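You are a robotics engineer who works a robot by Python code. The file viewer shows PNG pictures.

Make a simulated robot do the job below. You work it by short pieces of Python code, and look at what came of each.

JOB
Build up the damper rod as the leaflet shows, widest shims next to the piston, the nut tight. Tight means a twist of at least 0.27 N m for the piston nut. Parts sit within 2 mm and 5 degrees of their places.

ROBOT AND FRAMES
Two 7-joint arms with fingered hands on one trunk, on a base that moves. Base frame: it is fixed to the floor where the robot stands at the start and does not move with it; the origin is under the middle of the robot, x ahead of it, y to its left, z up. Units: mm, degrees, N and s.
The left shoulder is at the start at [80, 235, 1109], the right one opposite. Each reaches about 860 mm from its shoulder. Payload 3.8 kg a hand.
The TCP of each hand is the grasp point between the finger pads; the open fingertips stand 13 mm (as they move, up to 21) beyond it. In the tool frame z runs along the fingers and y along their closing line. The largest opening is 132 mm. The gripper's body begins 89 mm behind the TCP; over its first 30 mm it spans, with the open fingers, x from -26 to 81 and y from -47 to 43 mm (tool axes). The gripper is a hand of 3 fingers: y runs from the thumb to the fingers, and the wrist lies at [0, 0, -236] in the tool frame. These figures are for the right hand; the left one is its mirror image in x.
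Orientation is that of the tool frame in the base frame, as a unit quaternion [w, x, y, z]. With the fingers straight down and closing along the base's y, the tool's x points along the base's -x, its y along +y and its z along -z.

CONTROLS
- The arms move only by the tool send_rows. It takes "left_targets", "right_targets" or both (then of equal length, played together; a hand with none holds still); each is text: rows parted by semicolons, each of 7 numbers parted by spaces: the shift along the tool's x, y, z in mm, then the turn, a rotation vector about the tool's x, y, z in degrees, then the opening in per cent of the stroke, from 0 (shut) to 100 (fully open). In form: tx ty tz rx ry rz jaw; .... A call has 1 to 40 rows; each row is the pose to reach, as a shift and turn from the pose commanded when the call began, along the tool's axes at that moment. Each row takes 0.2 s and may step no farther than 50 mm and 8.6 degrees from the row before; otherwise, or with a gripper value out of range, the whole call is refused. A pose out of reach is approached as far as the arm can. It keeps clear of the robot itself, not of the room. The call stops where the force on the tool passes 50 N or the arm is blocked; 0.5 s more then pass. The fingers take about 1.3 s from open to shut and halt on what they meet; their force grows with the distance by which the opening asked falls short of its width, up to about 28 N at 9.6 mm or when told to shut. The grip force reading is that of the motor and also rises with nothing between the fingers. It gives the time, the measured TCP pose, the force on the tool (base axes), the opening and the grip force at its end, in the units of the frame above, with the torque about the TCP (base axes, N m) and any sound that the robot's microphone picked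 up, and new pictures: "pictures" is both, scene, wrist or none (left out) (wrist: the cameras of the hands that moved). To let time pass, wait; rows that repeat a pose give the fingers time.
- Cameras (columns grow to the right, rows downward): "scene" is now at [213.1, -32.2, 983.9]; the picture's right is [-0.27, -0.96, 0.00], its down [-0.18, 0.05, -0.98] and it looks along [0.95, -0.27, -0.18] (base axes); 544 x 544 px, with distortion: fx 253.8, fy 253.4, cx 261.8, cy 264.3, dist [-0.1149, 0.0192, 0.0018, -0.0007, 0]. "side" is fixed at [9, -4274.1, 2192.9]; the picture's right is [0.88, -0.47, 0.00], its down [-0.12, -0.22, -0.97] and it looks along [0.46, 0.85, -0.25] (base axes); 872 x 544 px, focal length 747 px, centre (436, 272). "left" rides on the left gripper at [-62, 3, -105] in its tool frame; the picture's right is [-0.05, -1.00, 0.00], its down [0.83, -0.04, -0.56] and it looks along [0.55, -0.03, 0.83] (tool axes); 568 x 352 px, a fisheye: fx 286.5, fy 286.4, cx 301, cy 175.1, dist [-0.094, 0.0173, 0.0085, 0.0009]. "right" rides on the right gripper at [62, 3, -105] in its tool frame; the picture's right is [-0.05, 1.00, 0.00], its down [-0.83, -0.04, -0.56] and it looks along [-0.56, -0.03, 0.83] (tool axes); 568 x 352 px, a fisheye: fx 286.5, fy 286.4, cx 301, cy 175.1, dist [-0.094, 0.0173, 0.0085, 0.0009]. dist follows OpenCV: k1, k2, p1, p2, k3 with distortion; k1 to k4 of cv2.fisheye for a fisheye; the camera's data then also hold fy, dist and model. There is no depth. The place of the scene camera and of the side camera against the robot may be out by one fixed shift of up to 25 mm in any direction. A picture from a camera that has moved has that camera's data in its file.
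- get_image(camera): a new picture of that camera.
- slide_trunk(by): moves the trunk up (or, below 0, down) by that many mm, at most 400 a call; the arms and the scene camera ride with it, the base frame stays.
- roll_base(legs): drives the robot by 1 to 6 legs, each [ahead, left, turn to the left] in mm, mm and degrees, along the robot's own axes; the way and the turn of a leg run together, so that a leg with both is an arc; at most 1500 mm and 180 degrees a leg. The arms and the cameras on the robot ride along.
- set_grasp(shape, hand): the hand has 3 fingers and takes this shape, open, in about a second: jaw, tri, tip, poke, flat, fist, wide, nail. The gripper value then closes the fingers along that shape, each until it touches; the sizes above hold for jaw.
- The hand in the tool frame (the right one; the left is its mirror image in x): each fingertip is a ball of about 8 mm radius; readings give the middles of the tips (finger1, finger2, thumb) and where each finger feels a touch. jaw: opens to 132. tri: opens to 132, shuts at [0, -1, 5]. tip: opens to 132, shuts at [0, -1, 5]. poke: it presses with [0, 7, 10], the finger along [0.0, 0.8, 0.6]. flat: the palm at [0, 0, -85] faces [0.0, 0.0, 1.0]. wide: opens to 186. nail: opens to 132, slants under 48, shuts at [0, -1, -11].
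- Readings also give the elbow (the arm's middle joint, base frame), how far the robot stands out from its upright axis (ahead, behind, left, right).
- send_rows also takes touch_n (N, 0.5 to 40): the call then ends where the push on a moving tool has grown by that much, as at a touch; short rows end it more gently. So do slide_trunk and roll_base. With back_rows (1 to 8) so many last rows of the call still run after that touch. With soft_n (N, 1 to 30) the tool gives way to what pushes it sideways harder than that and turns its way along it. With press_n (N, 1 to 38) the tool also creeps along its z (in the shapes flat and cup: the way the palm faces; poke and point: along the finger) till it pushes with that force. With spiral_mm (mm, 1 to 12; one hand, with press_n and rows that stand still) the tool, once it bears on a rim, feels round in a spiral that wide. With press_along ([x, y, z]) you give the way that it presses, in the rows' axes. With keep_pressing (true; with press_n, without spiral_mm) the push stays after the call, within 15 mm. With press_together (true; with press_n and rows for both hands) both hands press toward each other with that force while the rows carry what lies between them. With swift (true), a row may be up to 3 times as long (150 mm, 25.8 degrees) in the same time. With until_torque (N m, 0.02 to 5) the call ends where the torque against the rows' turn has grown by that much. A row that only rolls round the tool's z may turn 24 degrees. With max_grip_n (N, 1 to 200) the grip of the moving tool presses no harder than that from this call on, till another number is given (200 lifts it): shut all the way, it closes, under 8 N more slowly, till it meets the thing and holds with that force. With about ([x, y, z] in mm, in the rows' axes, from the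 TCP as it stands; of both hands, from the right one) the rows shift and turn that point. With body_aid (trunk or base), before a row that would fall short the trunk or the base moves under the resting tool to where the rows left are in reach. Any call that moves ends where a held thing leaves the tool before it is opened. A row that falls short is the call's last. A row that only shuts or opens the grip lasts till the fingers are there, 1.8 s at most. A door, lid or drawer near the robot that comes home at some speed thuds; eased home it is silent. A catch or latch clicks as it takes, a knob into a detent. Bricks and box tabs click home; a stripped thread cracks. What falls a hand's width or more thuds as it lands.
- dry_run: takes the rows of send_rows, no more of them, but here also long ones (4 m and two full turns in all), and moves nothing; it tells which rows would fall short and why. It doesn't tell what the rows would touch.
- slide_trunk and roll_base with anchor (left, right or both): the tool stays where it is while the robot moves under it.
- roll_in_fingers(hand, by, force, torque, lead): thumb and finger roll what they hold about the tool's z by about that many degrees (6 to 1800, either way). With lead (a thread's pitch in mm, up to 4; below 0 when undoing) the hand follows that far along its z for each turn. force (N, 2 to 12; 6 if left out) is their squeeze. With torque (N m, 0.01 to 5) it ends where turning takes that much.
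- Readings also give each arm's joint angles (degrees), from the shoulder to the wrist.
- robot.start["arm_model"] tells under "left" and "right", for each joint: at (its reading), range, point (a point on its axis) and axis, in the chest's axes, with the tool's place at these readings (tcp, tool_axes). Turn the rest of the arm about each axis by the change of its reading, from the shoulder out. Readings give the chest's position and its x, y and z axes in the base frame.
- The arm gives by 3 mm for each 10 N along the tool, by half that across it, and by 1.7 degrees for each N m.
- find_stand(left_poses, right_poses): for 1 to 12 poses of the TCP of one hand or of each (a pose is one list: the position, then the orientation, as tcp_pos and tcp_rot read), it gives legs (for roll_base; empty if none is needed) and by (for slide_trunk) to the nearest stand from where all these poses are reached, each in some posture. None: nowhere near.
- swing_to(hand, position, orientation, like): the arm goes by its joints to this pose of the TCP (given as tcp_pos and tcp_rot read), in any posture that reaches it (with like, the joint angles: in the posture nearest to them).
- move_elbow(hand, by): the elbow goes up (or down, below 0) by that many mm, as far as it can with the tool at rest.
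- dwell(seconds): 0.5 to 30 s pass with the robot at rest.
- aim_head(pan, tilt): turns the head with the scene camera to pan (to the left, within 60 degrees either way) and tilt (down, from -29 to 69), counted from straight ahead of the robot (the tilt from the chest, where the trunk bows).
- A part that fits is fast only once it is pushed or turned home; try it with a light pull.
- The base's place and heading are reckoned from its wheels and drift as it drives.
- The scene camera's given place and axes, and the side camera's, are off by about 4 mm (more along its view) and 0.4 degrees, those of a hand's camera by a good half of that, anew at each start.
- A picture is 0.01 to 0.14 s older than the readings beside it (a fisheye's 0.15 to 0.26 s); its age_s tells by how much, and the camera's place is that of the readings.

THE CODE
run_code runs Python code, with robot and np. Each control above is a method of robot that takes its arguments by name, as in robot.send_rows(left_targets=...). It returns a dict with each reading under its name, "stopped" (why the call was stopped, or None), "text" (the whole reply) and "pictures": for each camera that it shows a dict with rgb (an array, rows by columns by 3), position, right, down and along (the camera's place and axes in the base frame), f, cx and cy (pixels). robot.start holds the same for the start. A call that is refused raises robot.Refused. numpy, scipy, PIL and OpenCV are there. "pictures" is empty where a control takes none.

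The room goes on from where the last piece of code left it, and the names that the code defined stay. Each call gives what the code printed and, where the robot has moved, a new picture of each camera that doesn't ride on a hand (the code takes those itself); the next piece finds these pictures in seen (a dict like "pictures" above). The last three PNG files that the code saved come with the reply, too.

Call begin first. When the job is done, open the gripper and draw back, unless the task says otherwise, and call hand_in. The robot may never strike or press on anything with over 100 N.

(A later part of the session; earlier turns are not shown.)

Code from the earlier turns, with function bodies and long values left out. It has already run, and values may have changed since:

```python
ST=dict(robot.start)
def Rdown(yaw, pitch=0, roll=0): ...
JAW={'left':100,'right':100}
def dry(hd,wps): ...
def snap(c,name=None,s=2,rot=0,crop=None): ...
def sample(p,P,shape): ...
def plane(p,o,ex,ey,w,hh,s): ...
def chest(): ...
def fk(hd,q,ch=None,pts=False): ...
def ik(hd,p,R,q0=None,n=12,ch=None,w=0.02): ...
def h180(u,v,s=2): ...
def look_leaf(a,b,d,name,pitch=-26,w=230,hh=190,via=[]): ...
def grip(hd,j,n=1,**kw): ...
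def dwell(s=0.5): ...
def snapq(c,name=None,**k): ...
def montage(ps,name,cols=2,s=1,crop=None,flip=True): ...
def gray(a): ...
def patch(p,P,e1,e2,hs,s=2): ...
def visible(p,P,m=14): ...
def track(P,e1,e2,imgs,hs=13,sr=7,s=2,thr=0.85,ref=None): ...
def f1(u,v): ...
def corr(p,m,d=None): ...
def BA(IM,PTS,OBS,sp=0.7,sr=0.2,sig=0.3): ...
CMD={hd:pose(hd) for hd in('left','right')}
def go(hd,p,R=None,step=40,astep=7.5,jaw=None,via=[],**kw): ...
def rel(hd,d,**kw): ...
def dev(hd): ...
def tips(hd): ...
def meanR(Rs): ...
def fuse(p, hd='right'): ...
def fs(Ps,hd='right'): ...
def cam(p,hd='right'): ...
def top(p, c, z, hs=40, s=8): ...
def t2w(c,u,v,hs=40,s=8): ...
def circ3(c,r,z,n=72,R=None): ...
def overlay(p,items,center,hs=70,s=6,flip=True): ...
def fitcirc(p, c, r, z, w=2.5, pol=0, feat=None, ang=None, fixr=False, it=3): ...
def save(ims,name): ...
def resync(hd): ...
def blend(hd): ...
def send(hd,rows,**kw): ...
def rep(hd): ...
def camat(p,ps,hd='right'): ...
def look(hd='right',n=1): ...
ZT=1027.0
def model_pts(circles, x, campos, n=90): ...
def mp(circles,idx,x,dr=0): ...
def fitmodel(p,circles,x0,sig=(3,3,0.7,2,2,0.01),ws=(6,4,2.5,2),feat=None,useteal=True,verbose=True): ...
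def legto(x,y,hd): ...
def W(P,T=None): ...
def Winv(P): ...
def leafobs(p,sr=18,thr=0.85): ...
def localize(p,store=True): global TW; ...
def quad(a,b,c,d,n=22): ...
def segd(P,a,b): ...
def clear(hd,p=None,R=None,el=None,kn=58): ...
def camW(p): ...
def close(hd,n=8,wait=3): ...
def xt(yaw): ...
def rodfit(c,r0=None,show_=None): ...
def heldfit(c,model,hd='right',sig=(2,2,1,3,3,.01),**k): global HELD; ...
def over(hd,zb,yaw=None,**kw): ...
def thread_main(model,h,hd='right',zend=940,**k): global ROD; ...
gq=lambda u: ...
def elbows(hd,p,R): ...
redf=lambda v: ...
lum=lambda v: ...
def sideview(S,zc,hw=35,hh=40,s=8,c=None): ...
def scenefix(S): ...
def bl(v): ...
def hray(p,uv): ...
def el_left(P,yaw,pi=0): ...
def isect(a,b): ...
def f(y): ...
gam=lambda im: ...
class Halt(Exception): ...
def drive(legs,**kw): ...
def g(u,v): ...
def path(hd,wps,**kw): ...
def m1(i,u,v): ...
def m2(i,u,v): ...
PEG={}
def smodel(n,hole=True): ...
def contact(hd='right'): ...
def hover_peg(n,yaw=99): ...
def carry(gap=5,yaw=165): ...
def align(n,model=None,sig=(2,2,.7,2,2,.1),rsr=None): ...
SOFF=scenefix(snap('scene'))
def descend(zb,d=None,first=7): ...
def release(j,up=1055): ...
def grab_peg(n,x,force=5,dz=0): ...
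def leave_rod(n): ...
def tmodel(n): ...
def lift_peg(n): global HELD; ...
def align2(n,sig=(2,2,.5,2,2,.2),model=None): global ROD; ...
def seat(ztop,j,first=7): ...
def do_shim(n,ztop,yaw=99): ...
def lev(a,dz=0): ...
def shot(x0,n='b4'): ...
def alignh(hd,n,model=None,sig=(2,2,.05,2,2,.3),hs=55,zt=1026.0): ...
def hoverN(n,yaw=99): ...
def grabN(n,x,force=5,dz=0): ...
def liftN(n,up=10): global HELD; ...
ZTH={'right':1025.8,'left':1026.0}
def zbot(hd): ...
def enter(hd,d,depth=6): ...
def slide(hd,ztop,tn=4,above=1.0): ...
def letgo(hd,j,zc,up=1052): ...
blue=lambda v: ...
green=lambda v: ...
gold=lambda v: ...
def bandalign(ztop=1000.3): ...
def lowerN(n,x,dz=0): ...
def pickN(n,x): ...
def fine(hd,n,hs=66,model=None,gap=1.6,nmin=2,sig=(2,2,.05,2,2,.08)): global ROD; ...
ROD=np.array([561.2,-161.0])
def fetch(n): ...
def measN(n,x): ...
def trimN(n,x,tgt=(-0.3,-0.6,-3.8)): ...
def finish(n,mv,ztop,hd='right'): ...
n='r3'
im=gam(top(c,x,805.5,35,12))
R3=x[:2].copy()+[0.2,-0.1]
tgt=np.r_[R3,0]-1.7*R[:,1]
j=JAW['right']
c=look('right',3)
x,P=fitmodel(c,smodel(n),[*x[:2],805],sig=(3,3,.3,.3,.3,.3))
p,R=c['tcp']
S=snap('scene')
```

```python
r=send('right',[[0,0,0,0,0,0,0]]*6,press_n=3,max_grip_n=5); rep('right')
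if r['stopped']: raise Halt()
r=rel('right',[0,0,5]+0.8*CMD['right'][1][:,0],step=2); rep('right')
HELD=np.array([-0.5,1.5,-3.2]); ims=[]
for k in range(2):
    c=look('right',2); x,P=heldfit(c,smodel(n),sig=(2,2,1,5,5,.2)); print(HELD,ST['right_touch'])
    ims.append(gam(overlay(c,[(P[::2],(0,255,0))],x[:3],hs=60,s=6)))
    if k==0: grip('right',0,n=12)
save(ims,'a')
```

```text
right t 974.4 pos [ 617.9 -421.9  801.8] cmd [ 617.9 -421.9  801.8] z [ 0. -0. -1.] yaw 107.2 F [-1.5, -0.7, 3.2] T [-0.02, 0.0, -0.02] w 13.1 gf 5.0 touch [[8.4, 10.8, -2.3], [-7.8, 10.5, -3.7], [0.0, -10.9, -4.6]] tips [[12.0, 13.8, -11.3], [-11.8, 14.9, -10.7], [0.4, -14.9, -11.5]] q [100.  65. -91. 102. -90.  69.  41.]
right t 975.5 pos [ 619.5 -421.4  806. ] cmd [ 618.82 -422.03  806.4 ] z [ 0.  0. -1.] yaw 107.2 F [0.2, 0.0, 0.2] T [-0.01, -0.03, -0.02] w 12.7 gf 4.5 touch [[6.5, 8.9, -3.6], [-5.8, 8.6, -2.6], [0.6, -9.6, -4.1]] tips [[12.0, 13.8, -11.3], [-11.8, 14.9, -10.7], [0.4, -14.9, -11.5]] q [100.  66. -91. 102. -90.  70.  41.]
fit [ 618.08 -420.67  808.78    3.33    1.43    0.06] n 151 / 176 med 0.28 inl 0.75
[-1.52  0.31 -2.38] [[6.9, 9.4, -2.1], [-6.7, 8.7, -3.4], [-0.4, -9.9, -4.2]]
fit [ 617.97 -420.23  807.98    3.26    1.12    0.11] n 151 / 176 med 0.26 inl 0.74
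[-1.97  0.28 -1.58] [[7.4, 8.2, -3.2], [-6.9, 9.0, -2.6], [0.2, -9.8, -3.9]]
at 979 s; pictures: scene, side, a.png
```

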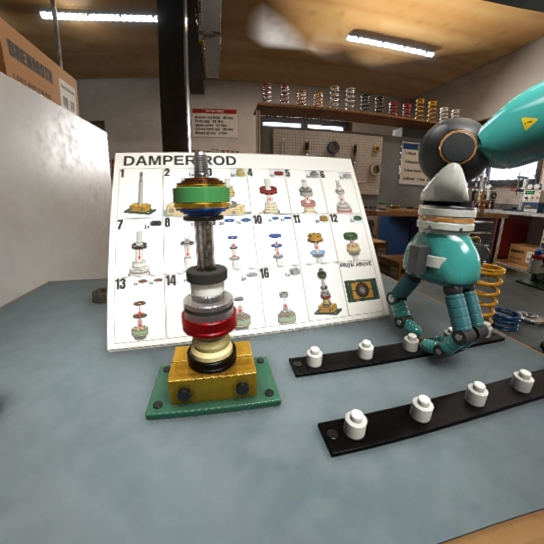

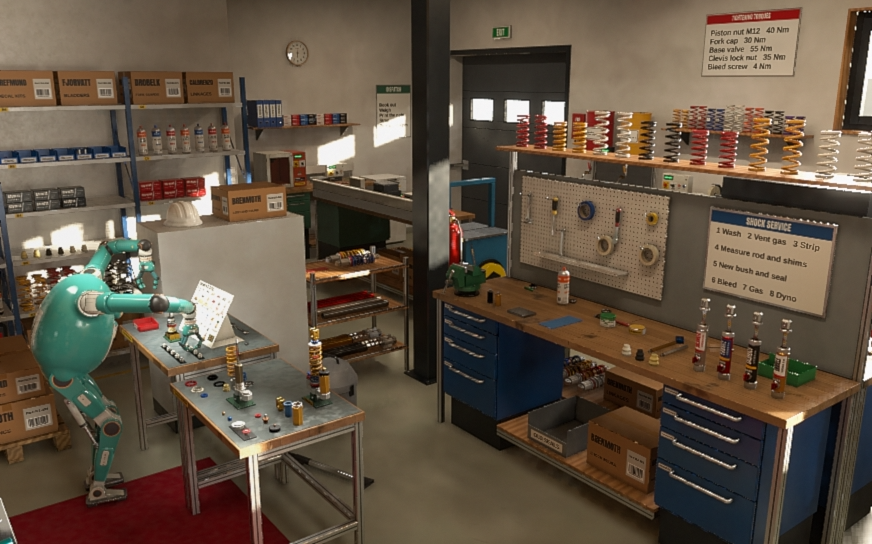

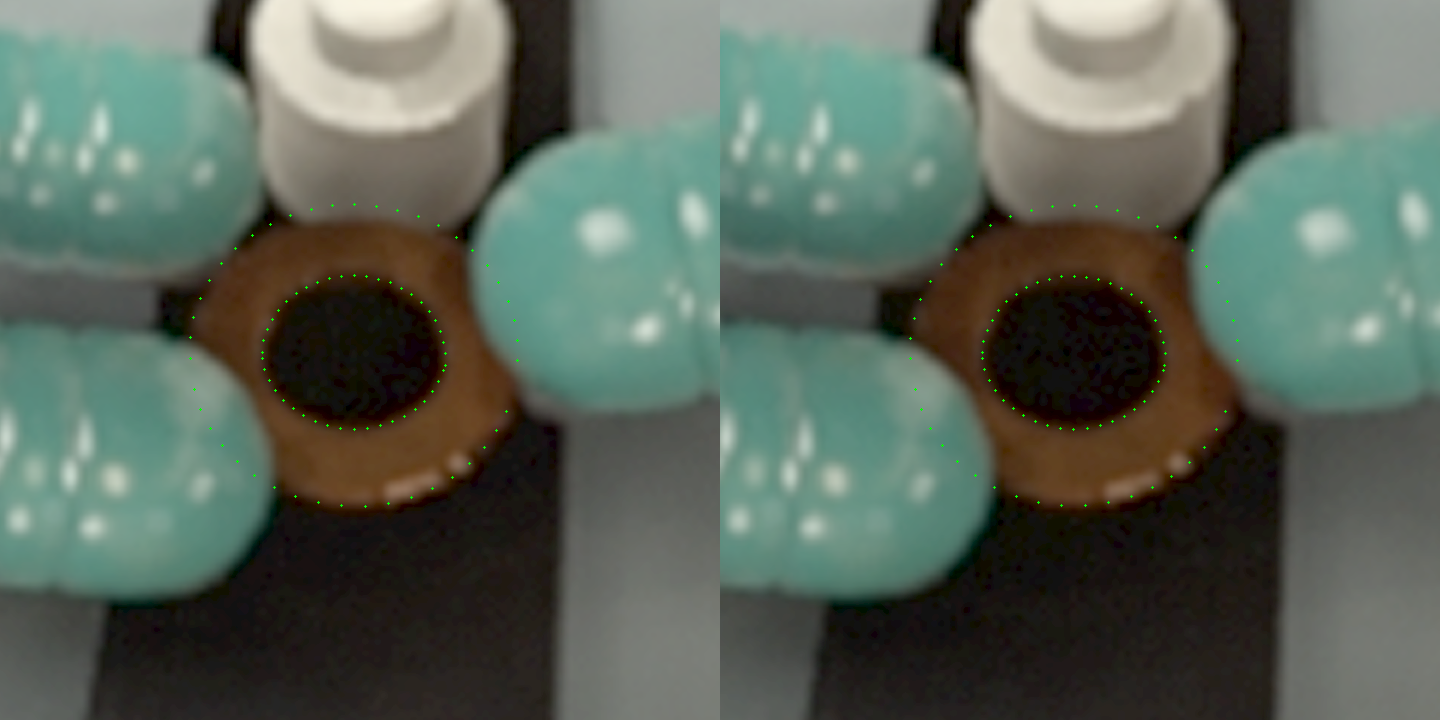

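```python
r=rel('right',[0,0,6]+3*CMD['right'][1][:,0],step=2.5,touch_n=2)
if r['stopped']: raise Halt()
HELD=np.array([-0.9,0.3,-3.0])
carry(2.5,yaw=165)
mv,ims=fine('right',n,hs=55); print(mv); save(ims,'a')
```

```text
fit [ 560.38 -161.28 1029.1     2.52   -2.23    0.01] n 152 / 180 med 0.35 inl 0.63
fit [ 561.16 -161.18 1025.8     0.     -0.     -0.11] n 90 / 90 med 0.23 inl 0.83
offset [0.77 0.1 ] part is right of rod by -0.06 gap 3.296203109184489 HELD [-1.05  0.77 -3.  ] touch [[7.1, 9.2, -3.8], [-6.6, 9.0, -2.9], [-0.4, -10.2, -2.7]] F [0.0, 0.3, 0.0]
fit [ 561.16 -160.77 1027.12   -0.92   -4.27   -0.25] n 151 / 180 med 0.41 inl 0.56
fit [ 560.98 -161.03 1025.8     0.      0.      0.07] n 90 / 90 med 0.14 inl 1.00
offset [-0.17 -0.26] part is right of rod by -0.22 gap 1.3174650816845315 HELD [-0.93  0.37 -2.99] touch [[6.8, 8.9, -4.7], [-7.1, 9.5, -3.5], [0.3, -9.3, -3.0]] F [-0.7, 0.3, -0.7]
fit [ 561.01 -161.07 1027.51   -1.57   -4.73   -0.26] n 152 / 180 med 0.36 inl 0.58
fit [ 560.77 -160.7  1025.8     0.      0.      0.05] n 90 / 90 med 0.13 inl 0.99
offset [-0.24  0.37] part is right of rod by 0.41 gap 1.7112852328082226 HELD [-0.95  0.36 -2.99] touch [[6.7, 9.2, -4.0], [-6.9, 9.0, -3.1], [-0.3, -9.9, -2.6]] F [-0.4, 0.2, -0.3]
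[-0.12  0.19]
at 989 s; pictures: scene, side, a.png
```

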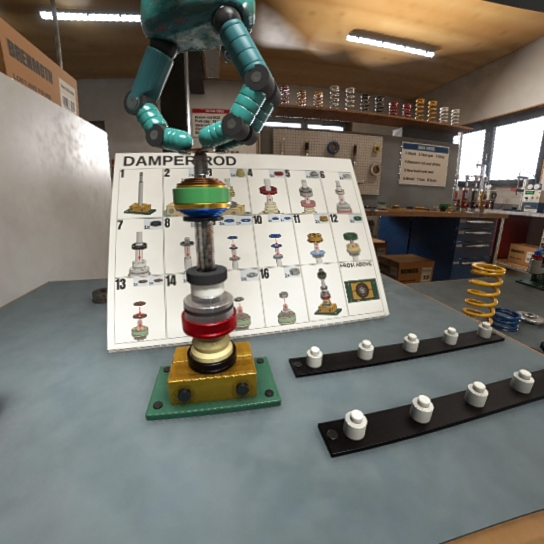

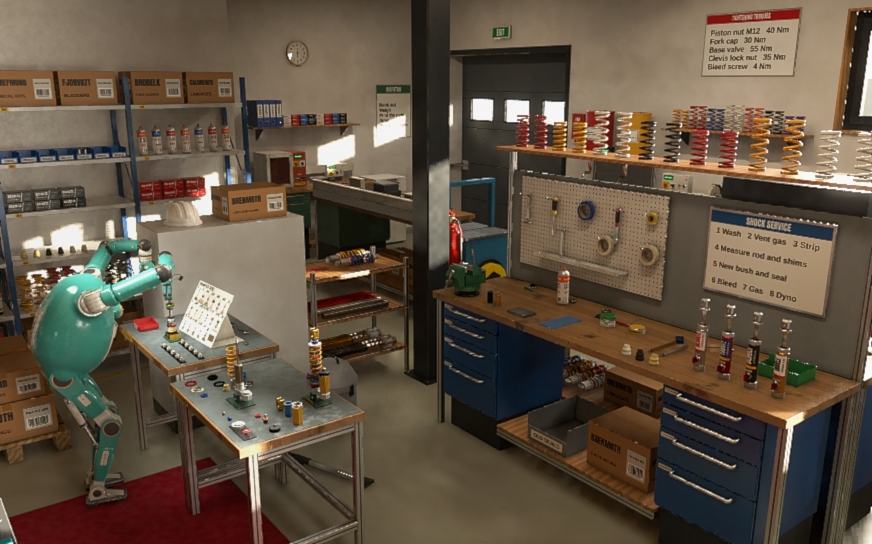

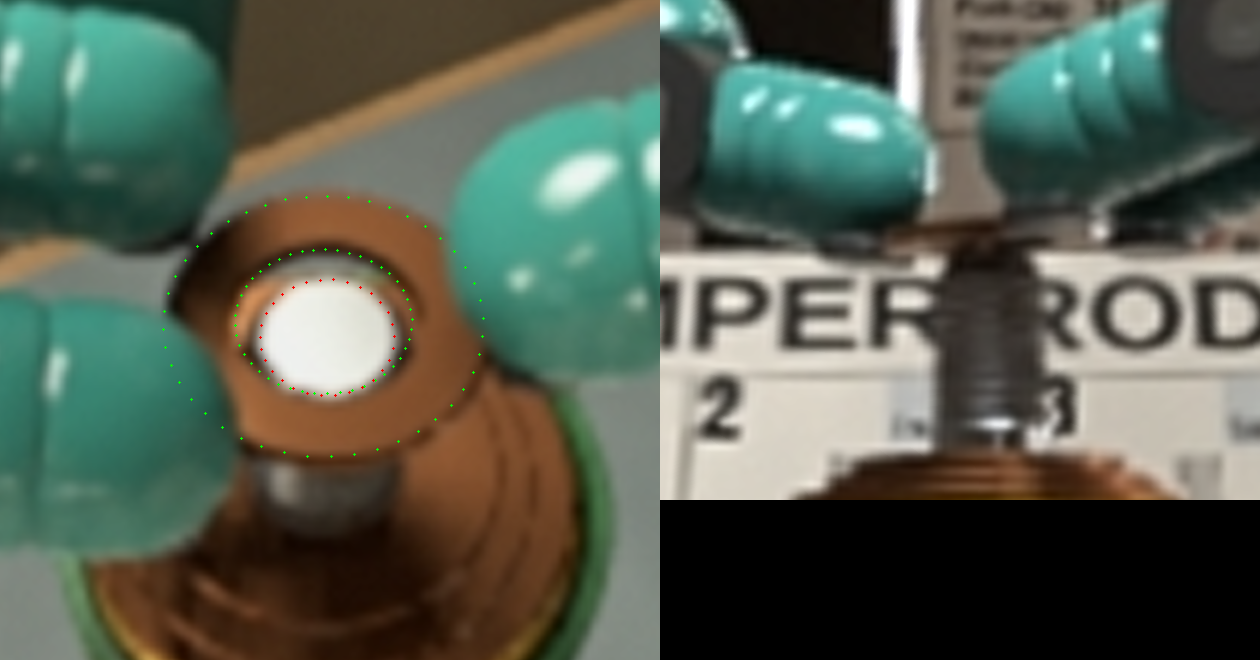

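```python
finish(n,np.array([0.0,0.1]),1005.2)
```

```text
right t 992.1 pos [ 562.  -162.6 1016.1] cmd [ 562.03 -161.16 1016.7 ] z [ 0.01 -0.   -1.  ] yaw 164.5 F [-0.1, 0.2, -0.6] T [0.01, 0.04, 0.01] w 13.1 gf 3.4 touch [[6.4, 9.3, -3.4], [-6.9, 8.8, -3.7], [-0.5, -10.5, -3.9]] tips [[12.7, 13.5, -9.6], [-12.1, 14.0, -11.4], [0.4, -16.3, -11.7]] q [126.  35. -78.  92. -72.  90.   9.]
right t 995.0 pos [ 561.9 -162.  1003.6] cmd [ 562.   -161.3  1003.28] z [ 0. -0. -1.] yaw 164.5 F [0.2, -0.3, 0.3] T [0.01, 0.0, -0.01] w 13.0 gf 4.8 touch [[7.2, 9.6, -4.6], [-7.6, 8.3, -2.2], [-0.4, -10.3, -4.1]] tips [[12.6, 15.3, -11.0], [-11.4, 14.7, -10.2], [0.4, -16.3, -11.7]] q [125.  35. -79.  93. -73.  89.   9.]
at 999 s; pictures: scene, side, a.png, b.png
```

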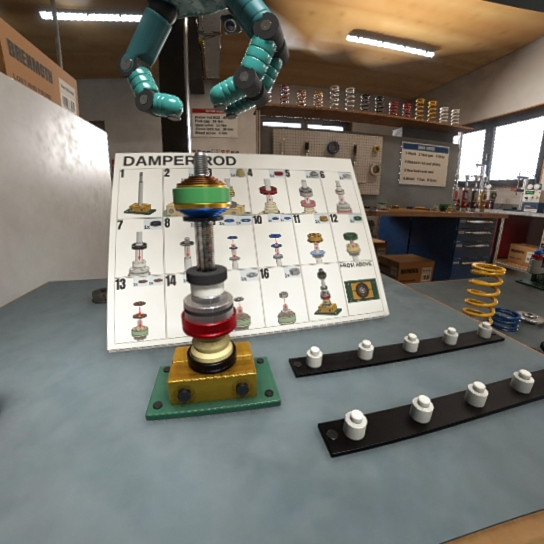

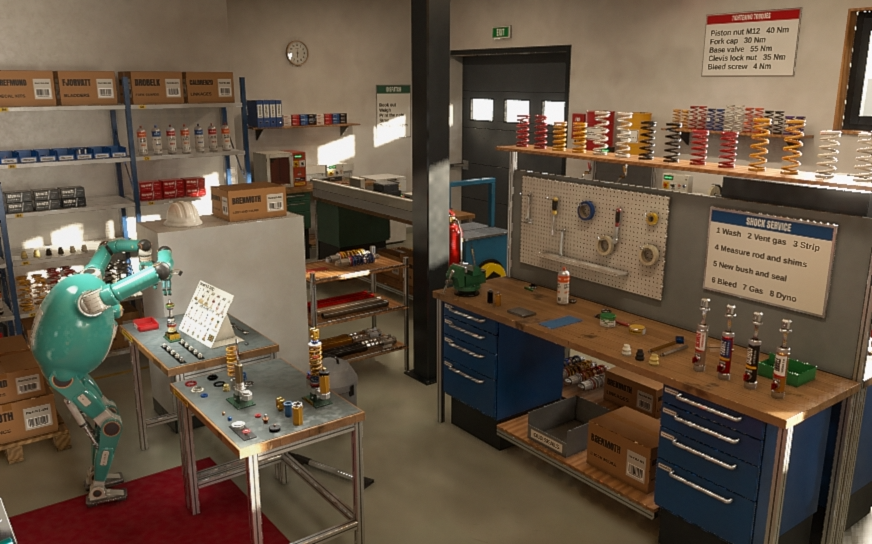

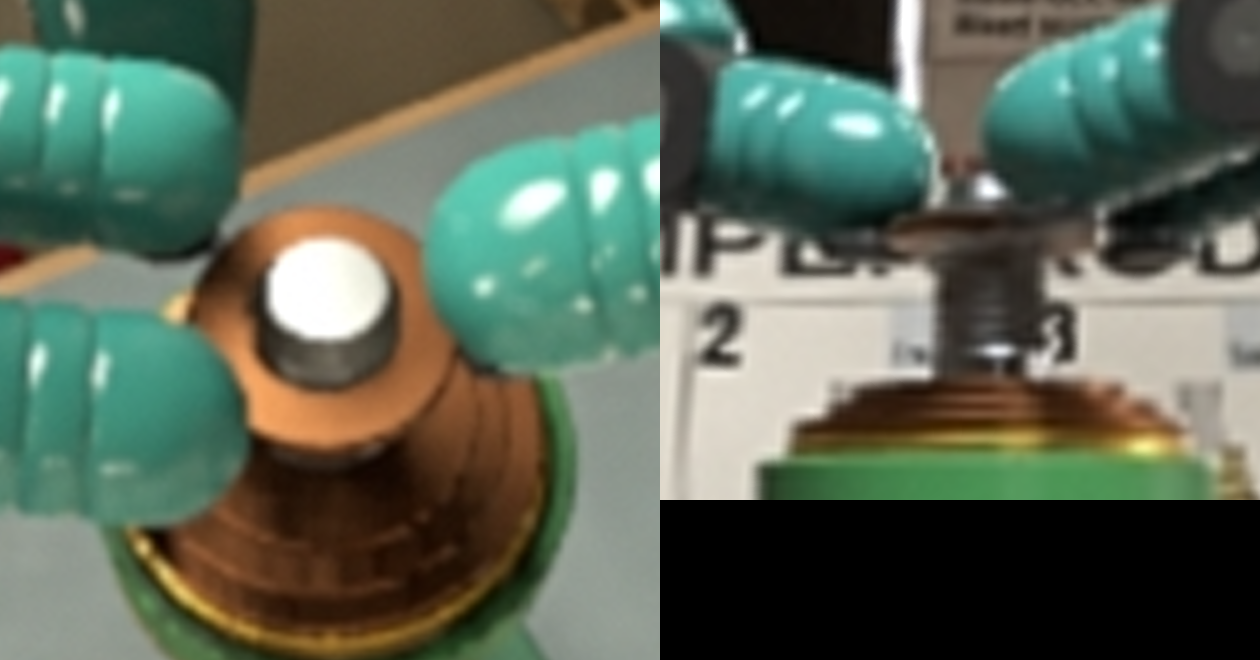

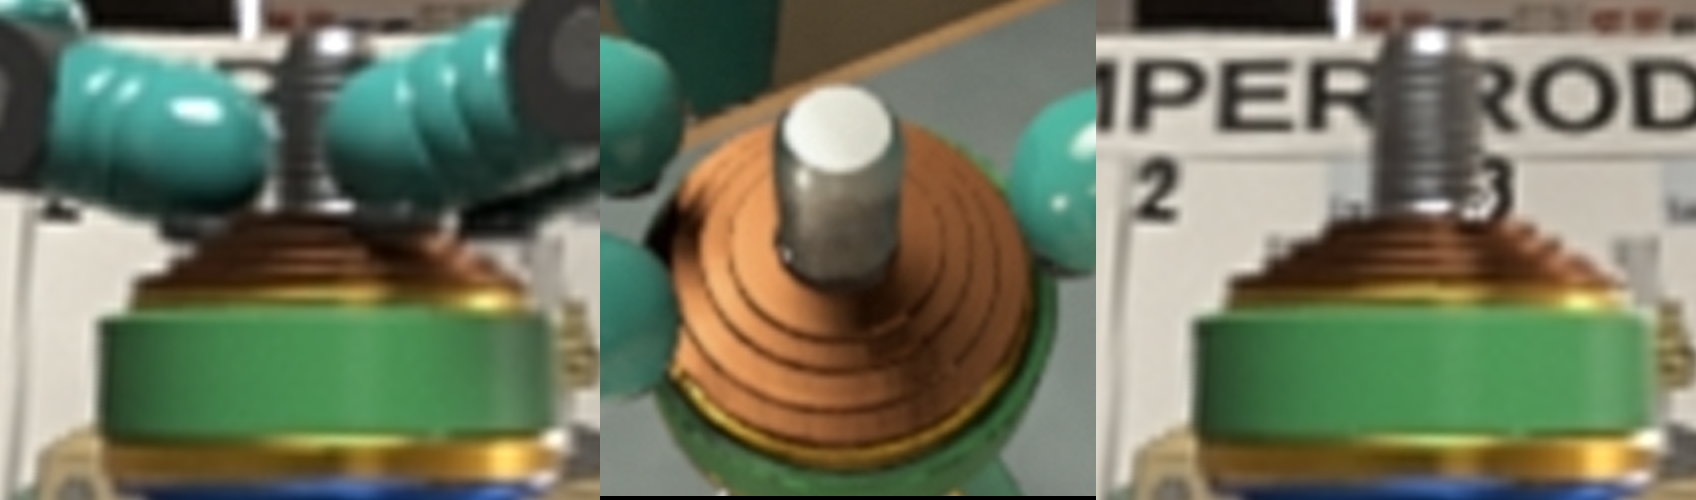

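```python
n='w2'
leave_rod(n)
c,x,P=hoverN(n); rep('right')
S=snap('scene')
save([gam(overlay(c,[(P[::2],(0,255,0))],x[:3],hs=60,s=6)),overlay(c,[],x[:3],hs=40,s=9)],'a')
```

```text
fit [ 542.28 -545.14  819.02   -0.12    0.03    0.14] n 87 / 87 med 0.23 inl 0.72
right t 1005.7 pos [ 541.  -545.7  827. ] cmd [ 542.31 -546.19  827.65] z [-0. -0. -1.] yaw 98.9 F [0.3, 1.3, 0.1] T [0.03, -0.02, 0.02] w 30.8 gf 0.1 touch None tips [[11.7, 23.6, -9.4], [-12.4, 22.2, -9.0], [-0.1, -24.9, -11.9]] q [ 95.  90. -91. 117. -90.  66.  38.]
at 1006 s; pictures: scene, side, a.png
```

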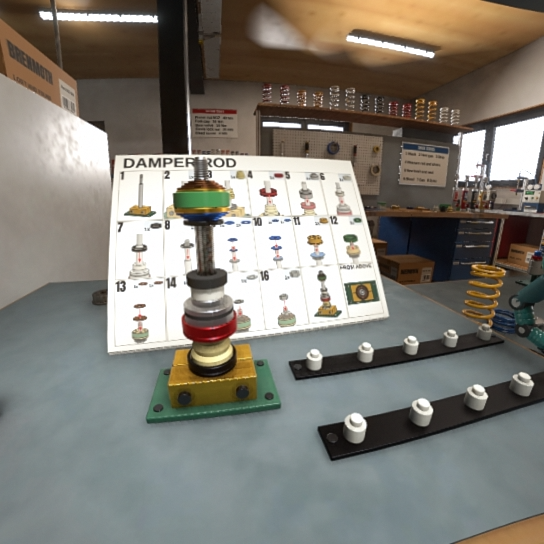

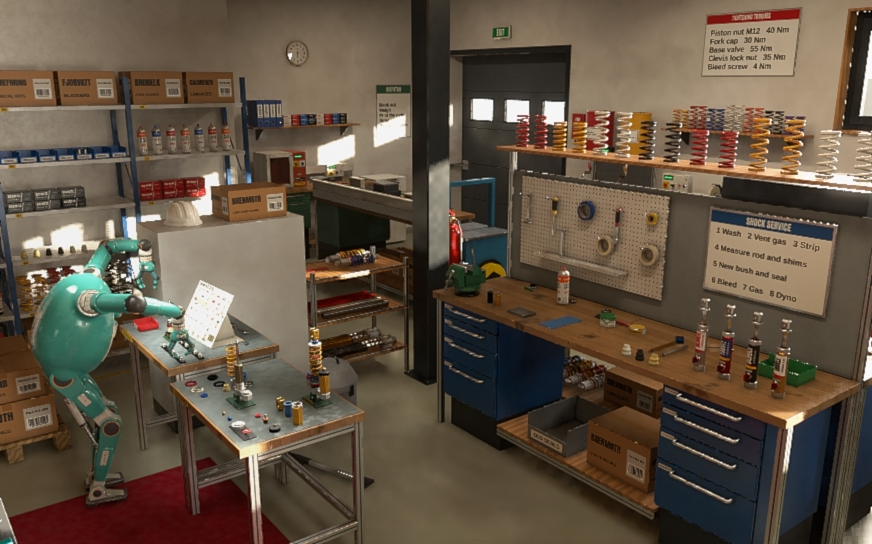

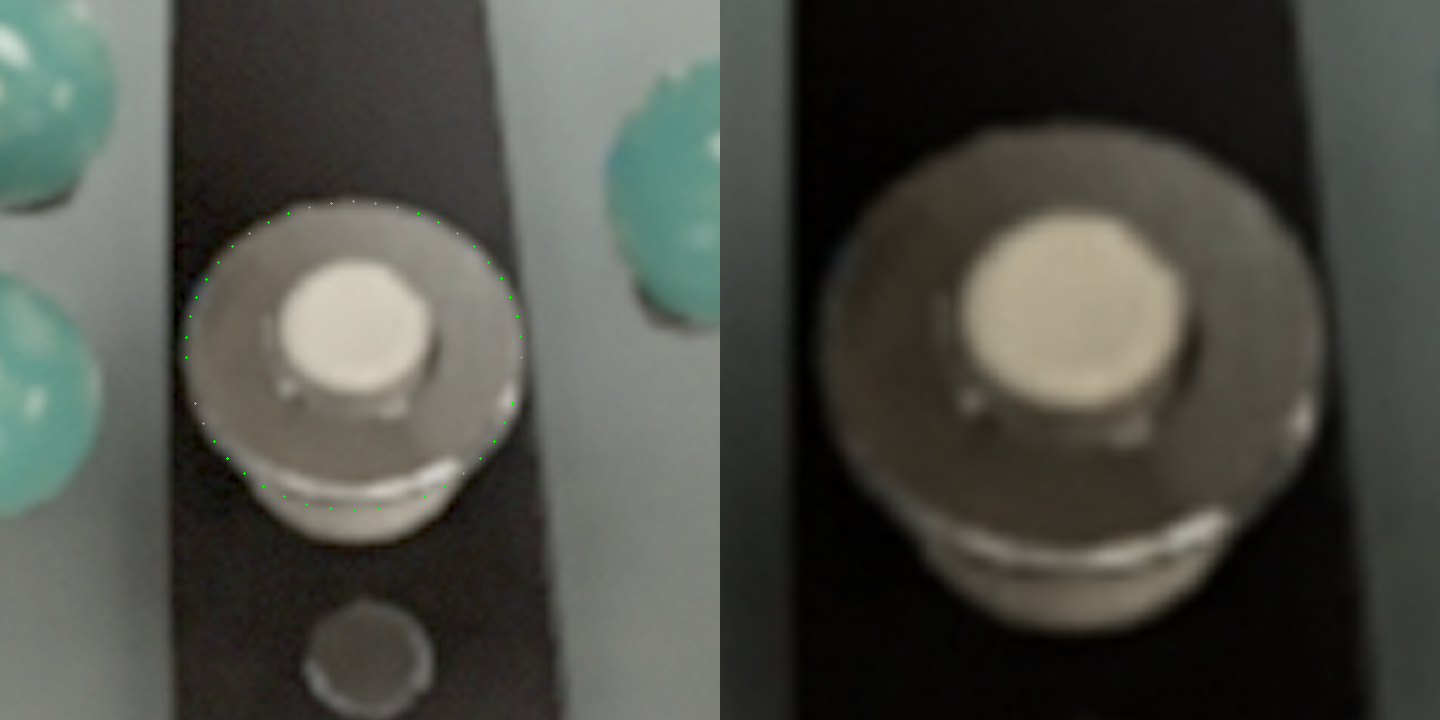

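```python
grip('right',36/1.32,n=2); grip('right',26/1.32,n=3); rep('right')
x,h_,i1=lowerN(n,x,dz=0.6)
e=h_-np.array([-0.3,0.0,h_[2]])
if abs(e).max()>0.8:
    rel('right',CMD['right'][1]@e*0.7,touch_n=2); rep('right')
save([i1],'a')
x,ims=pickN(n,x); save(ims,'b')
```

```text
right t 1008.3 pos [ 541.1 -545.7  827.1] cmd [ 542.31 -546.19  827.65] z [-0. -0. -1.] yaw 98.9 F [0.1, 0.5, -0.2] T [-0.03, 0.03, 0.01] w 26.0 gf 0.0 touch None tips [[11.6, 21.0, -11.4], [-11.5, 21.1, -11.1], [-0.1, -22.2, -12.0]] q [ 95.  90. -91. 117. -90.  66.  38.]
right t 1009.5 pos [ 543.1 -544.8  815.2] cmd [ 542.05 -545.14  815.68] z [-0. -0. -1.] yaw 99.0 F [-0.1, 0.5, -1.2] T [0.0, 0.02, 0.01] w 25.8 gf 0.0 touch None tips [[12.5, 21.2, -9.7], [-11.5, 21.1, -11.1], [-0.1, -22.2, -12.0]] q [ 94.  89. -92. 117. -91.  65.  39.]
fit [ 541.67 -545.38  819.01   -0.1     0.01    0.15] n 86 / 86 med 0.17 inl 0.83
in tool [ 0.19  0.42 -3.32]
right t 1012.2 pos [ 542.7 -544.9  815.5] cmd [ 542.05 -545.14  815.68] z [-0. -0. -1.] yaw 98.9 F [0.3, 0.0, 1.0] T [0.03, 0.0, 0.01] w 13.5 gf 4.1 touch [[8.1, 9.7, -5.8], [-7.6, 8.1, -6.2], [1.6, -12.2, -4.8]] tips [[11.6, 13.8, -11.8], [-12.0, 12.9, -11.0], [0.4, -17.7, -12.1]] q [ 94.  90. -92. 117. -91.  65.  39.]
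fit [ 542.59 -545.61  829.01   -0.75    4.77    0.01] n 145 / 174 med 0.21 inl 0.78
HELD [ 0.62 -0.09 -3.41] [[7.9, 9.2, -5.3], [-6.2, 7.7, -6.1], [1.8, -12.3, -4.1]] [[11.6, 13.8, -11.8], [-12.0, 12.0, -11.8], [0.4, -17.7, -12.1]] 12.7
fit [ 542.45 -545.03  827.88    4.26    3.58    0.  ] n 146 / 174 med 0.25 inl 0.75
HELD [ 0.02 -0.04 -2.28] [[8.9, 10.7, -4.2], [-7.7, 8.6, -6.2], [1.6, -12.0, -3.5]]
at 1016 s; pictures: scene, side, a.png, b.png
```

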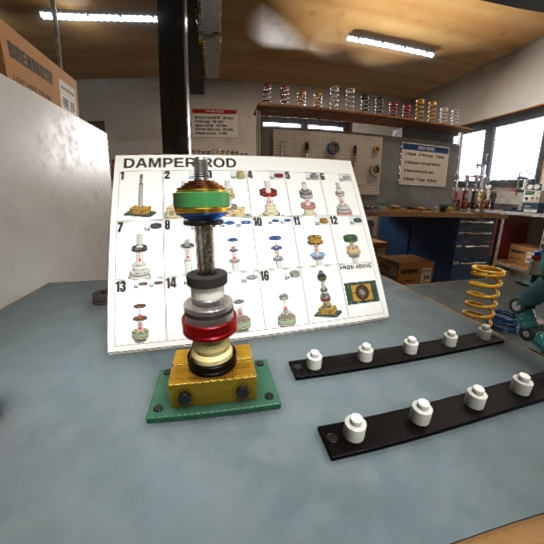

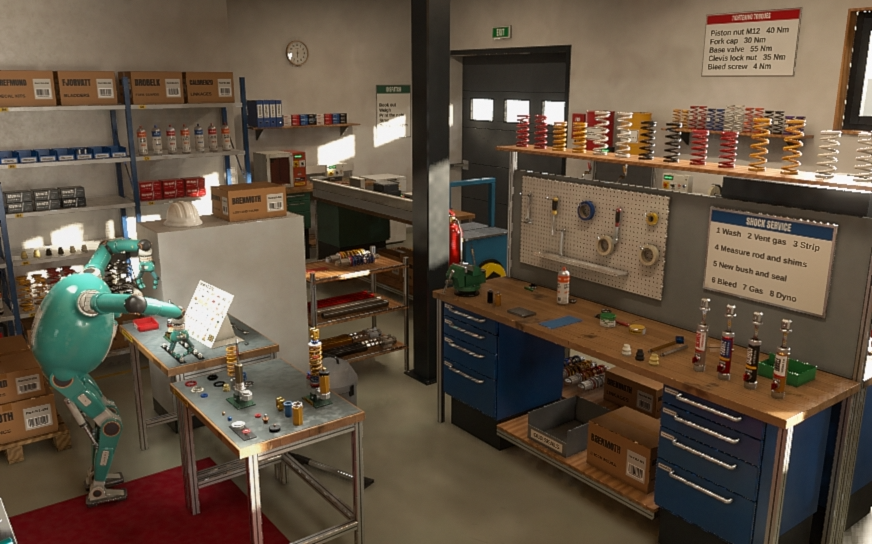

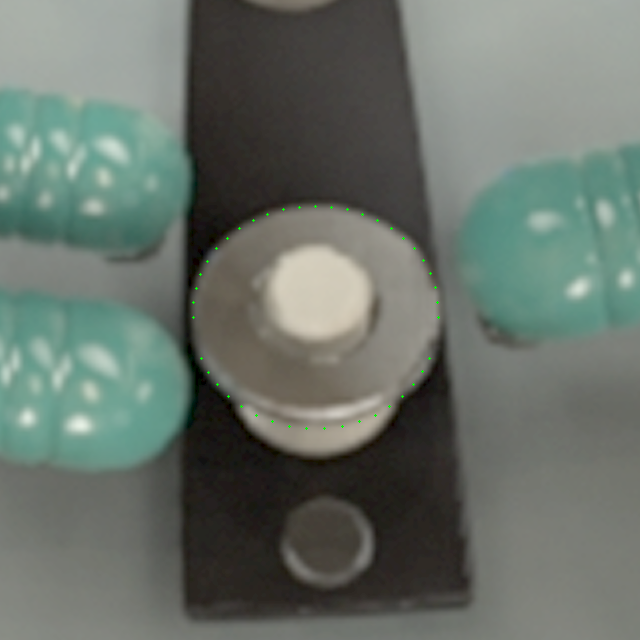

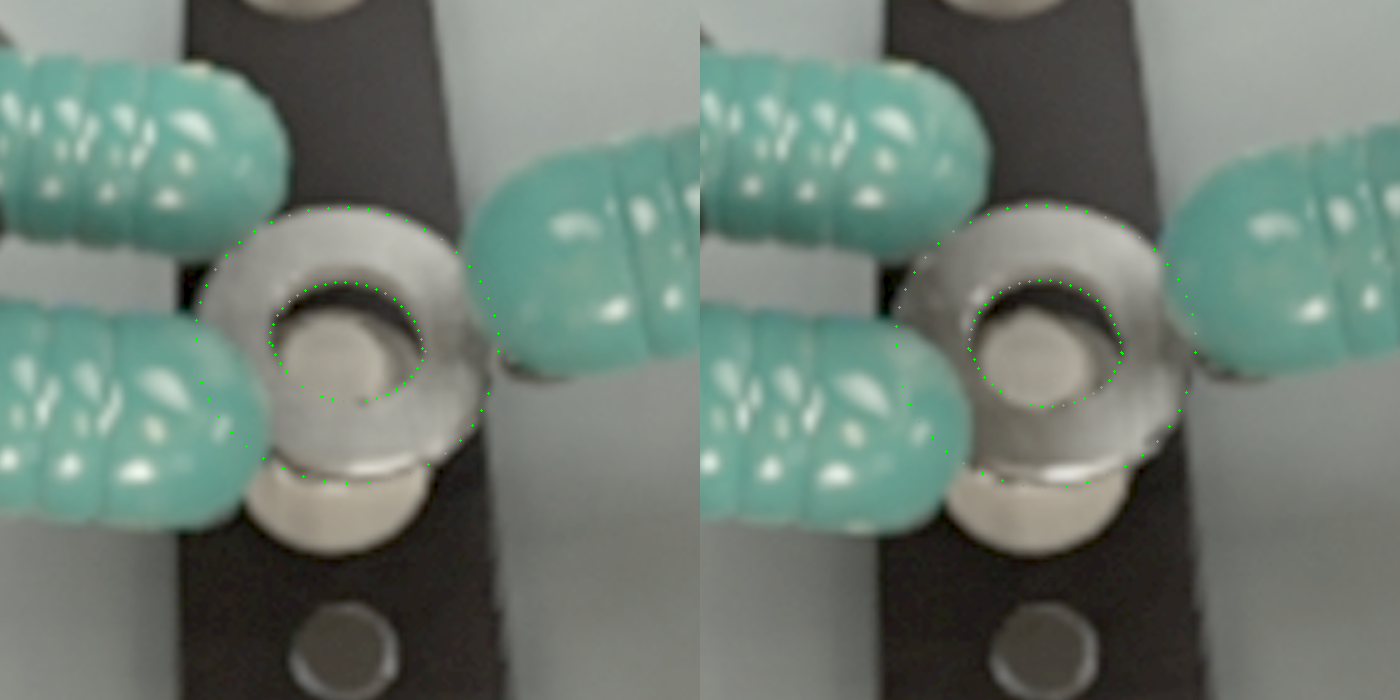

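```python
ims=[]
for k in range(3):
    grip('right',0,n=15); c=look('right',2); x,P=heldfit(c,smodel(n),sig=(2,2,1,6,6,.1)); print(HELD,ST['right_touch'],ST['right_fingertips'],ST['right_grip_width'])
    ims.append(gam(overlay(c,[(P[::2],(0,255,0))],x[:3],hs=60,s=5)))
save(ims,'a')
```

```text
fit [ 542.43 -544.76  827.38    4.69    3.54    0.05] n 147 / 174 med 0.23 inl 0.77
[-0.24 -0.06 -1.78] [[9.1, 10.1, -5.1], [-7.3, 7.7, -5.8], [2.8, -12.0, -3.3]] [[11.8, 13.9, -9.9], [-12.0, 12.0, -11.8], [-0.3, -17.0, -12.1]] 12.6
fit [ 542.33 -544.56  826.92    5.8     4.5     0.04] n 146 / 174 med 0.21 inl 0.76
[-0.46  0.01 -1.32] [[8.6, 9.2, -5.5], [-6.7, 8.7, -6.4], [1.3, -12.2, -4.3]] [[11.8, 13.9, -9.9], [-12.0, 12.0, -11.8], [-0.3, -17.0, -12.1]] 12.6
fit [ 542.3  -544.36  826.57    6.02    4.51    0.05] n 144 / 174 med 0.18 inl 0.76
[-0.66  0.   -0.97] [[9.1, 9.8, -5.1], [-6.5, 8.3, -6.3], [1.6, -11.1, -4.8]] [[11.8, 13.9, -9.9], [-12.0, 12.0, -11.8], [-0.3, -17.0, -12.1]] 12.6
at 1027 s; pictures: scene, side, a.png
```

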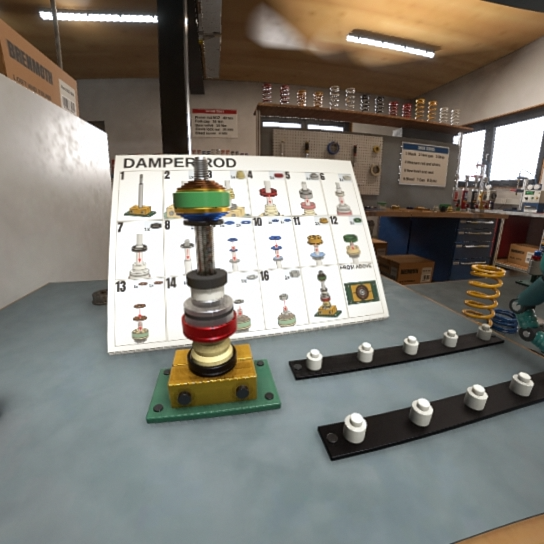

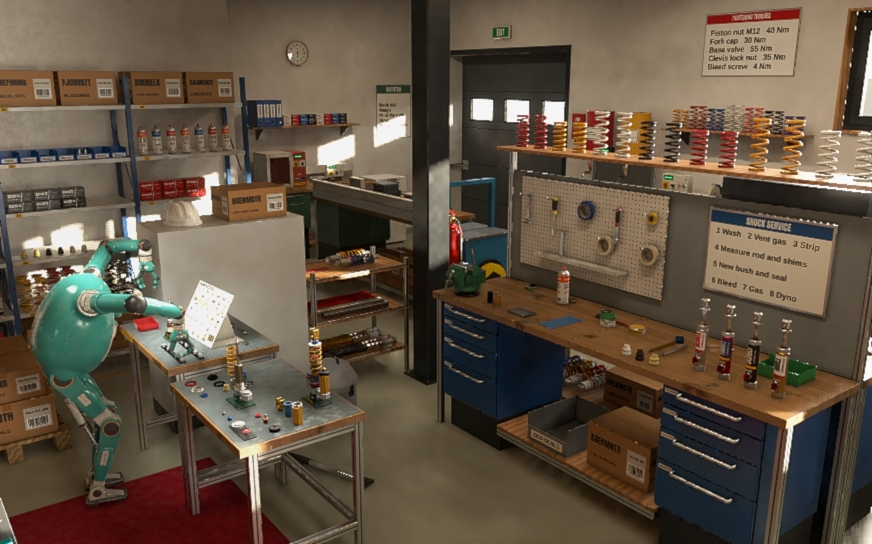

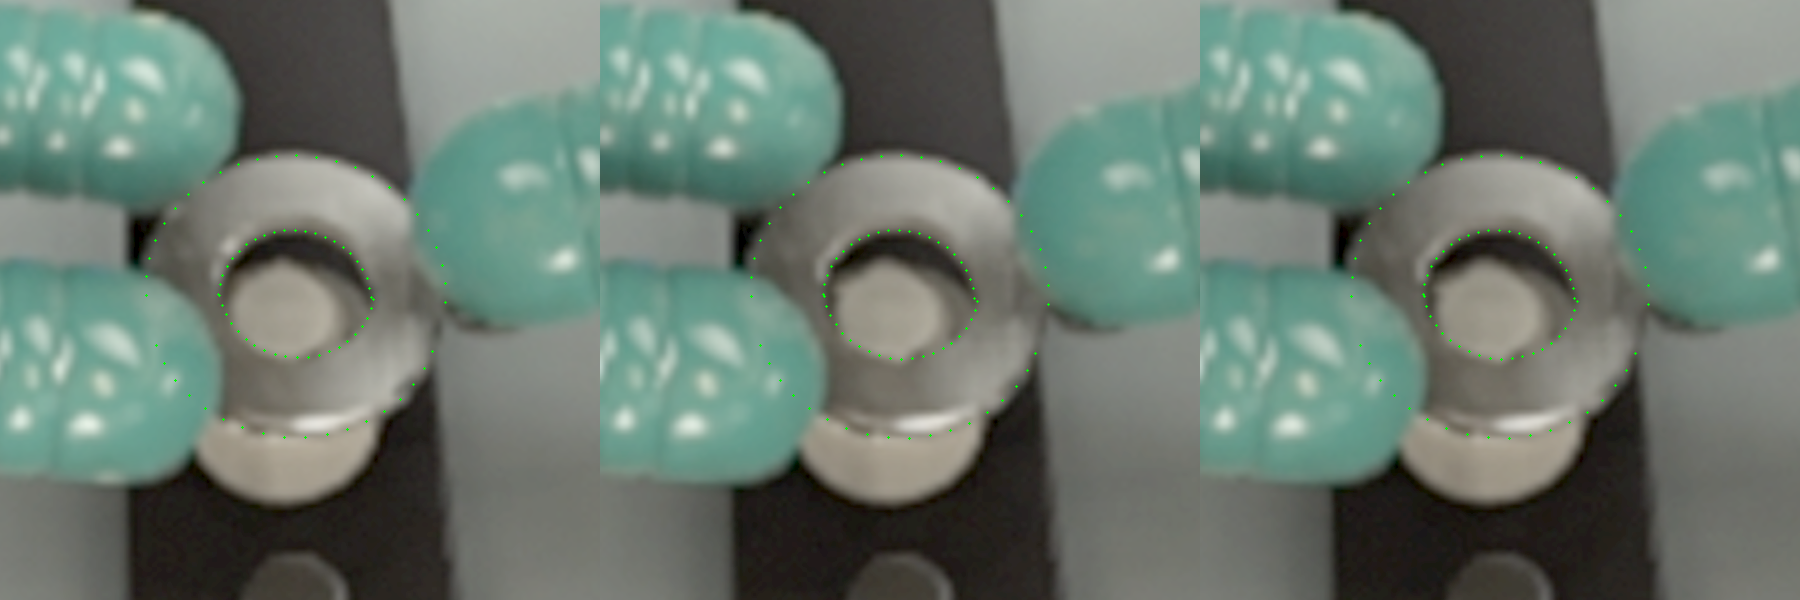

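```python
HELD=np.array([0.3,-0.05,-2.8])
carry(2.5,yaw=165)
d,rr,ims=alignh('right',n,model=smodel(n),hs=55,zt=ZTH['right'],sig=(2,2,.05,5,5,.08)); save(ims,'a')
```

```text
fit [ 560.32 -161.26 1029.9    -1.46   -3.78    0.04] n 144 / 174 med 0.36 inl 0.63
fit [ 561.28 -162.12 1025.8    -0.     -0.     -0.01] n 70 / 90 med 0.25 inl 0.79
offset [ 0.95 -0.86] part is right of rod by -1.04 gap 4.09532465361508 HELD [-0.12  0.35 -2.8 ] touch [[8.6, 9.6, -4.5], [-7.8, 8.1, -6.1], [2.1, -12.4, -2.9]] F [0.0, -1.4, -0.4]
at 1035 s; pictures: scene, side, a.png
```

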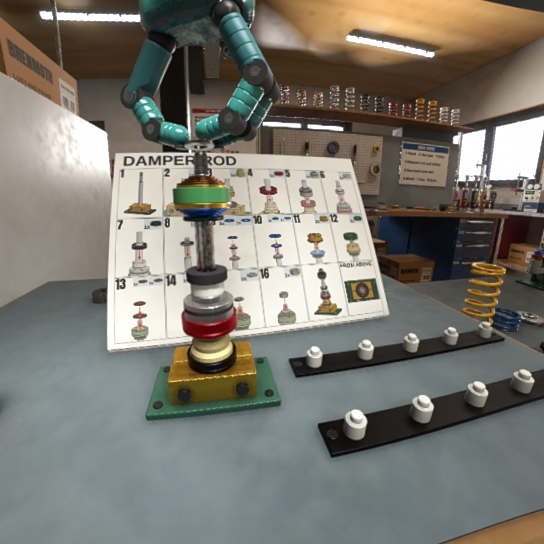

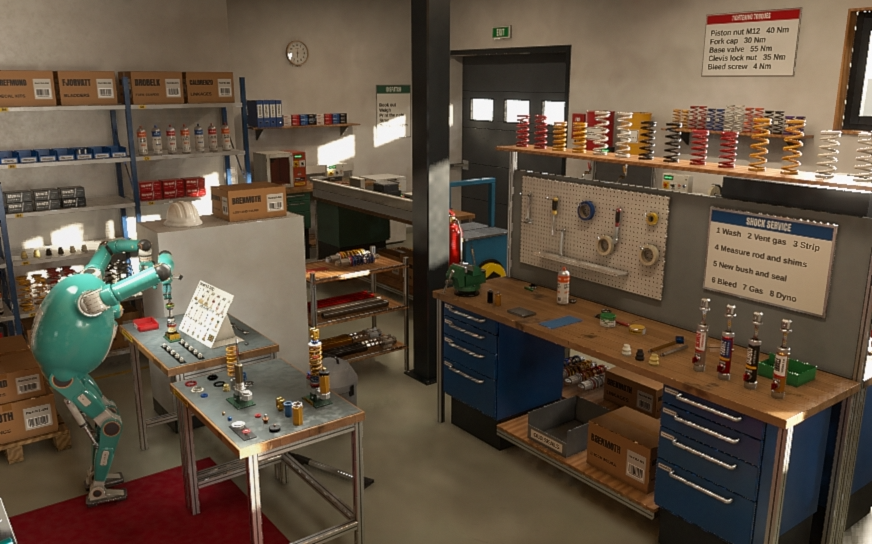

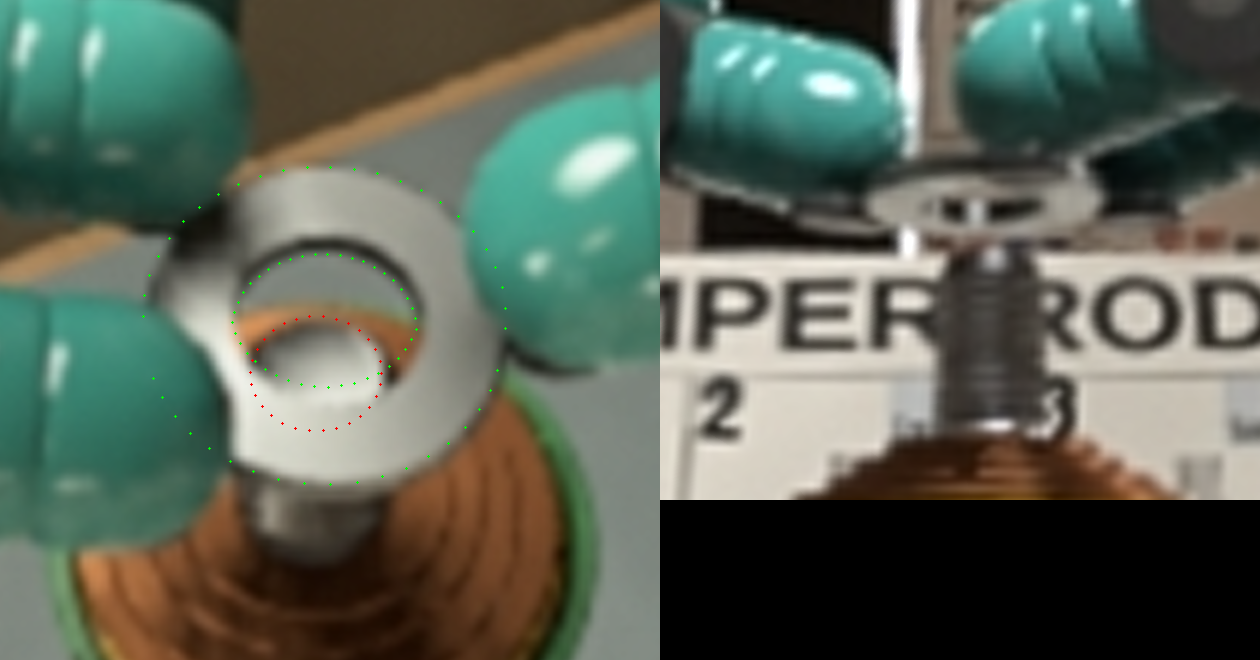

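```python
wm=[(12,2.4,'far'),(12,0.2,'near'),(6.45,2.4,'near'),(6.45,0.1,'far')]
def walign():
    global HELD
    c=look('right',3); p,R=c['tcp']
    x,P=fitmodel(c,wm,[*(p+R@HELD),-1,4.5,0],sig=(1.5,1.5,.03,1.5,1,.08),ws=(3,2,1.5)); HELD=R.T@(x[:3]-p)
    rr,P2=fitmodel(c,[(4.55,0,'far')],[*ROD,1025.8],sig=(2,2,.01,.01,.01,.03),ws=(3,2,1.5),useteal=False,feat=lum)
    r2,P3=fitmodel(c,[(23.1,0,'near')],[*ROD,987],sig=(2,2,.01,.01,.01,.2),ws=(3,2,1.5))
    print('d',rr[:2]-x[:2],'gap',x[2]-1025.8,HELD)
    S=snap('scene')
    return rr[:2]-x[:2],[overlay(c,[(P[::2],(0,255,0)),(P2[::2],(255,0,0))],x[:3],hs=45,s=8),sideview(S,ZT,25,22,14)[0]]
HELD=np.array([0.3,0.0,-3.3])
r=rel('right',[0.3,-0.6,-2.7],step=0.9,touch_n=2)
d,ims=walign(); save(ims,'a')
```

```text
fit [ 560.21 -161.29 1027.77   -0.85    4.68    0.03] n 137 / 174 med 0.27 inl 0.74
fit [ 560.88 -161.61 1025.8     0.      0.     -0.  ] n 46 / 46 med 0.09 inl 1.00
fit [ 562.8  -161.55  987.      0.      0.     -0.08] n 31 / 31 med 0.30 inl 0.71
d [ 0.66 -0.32] gap 1.9741248620894112 [-0.49  0.04 -3.3 ]
at 1037 s; pictures: scene, side, a.png
```

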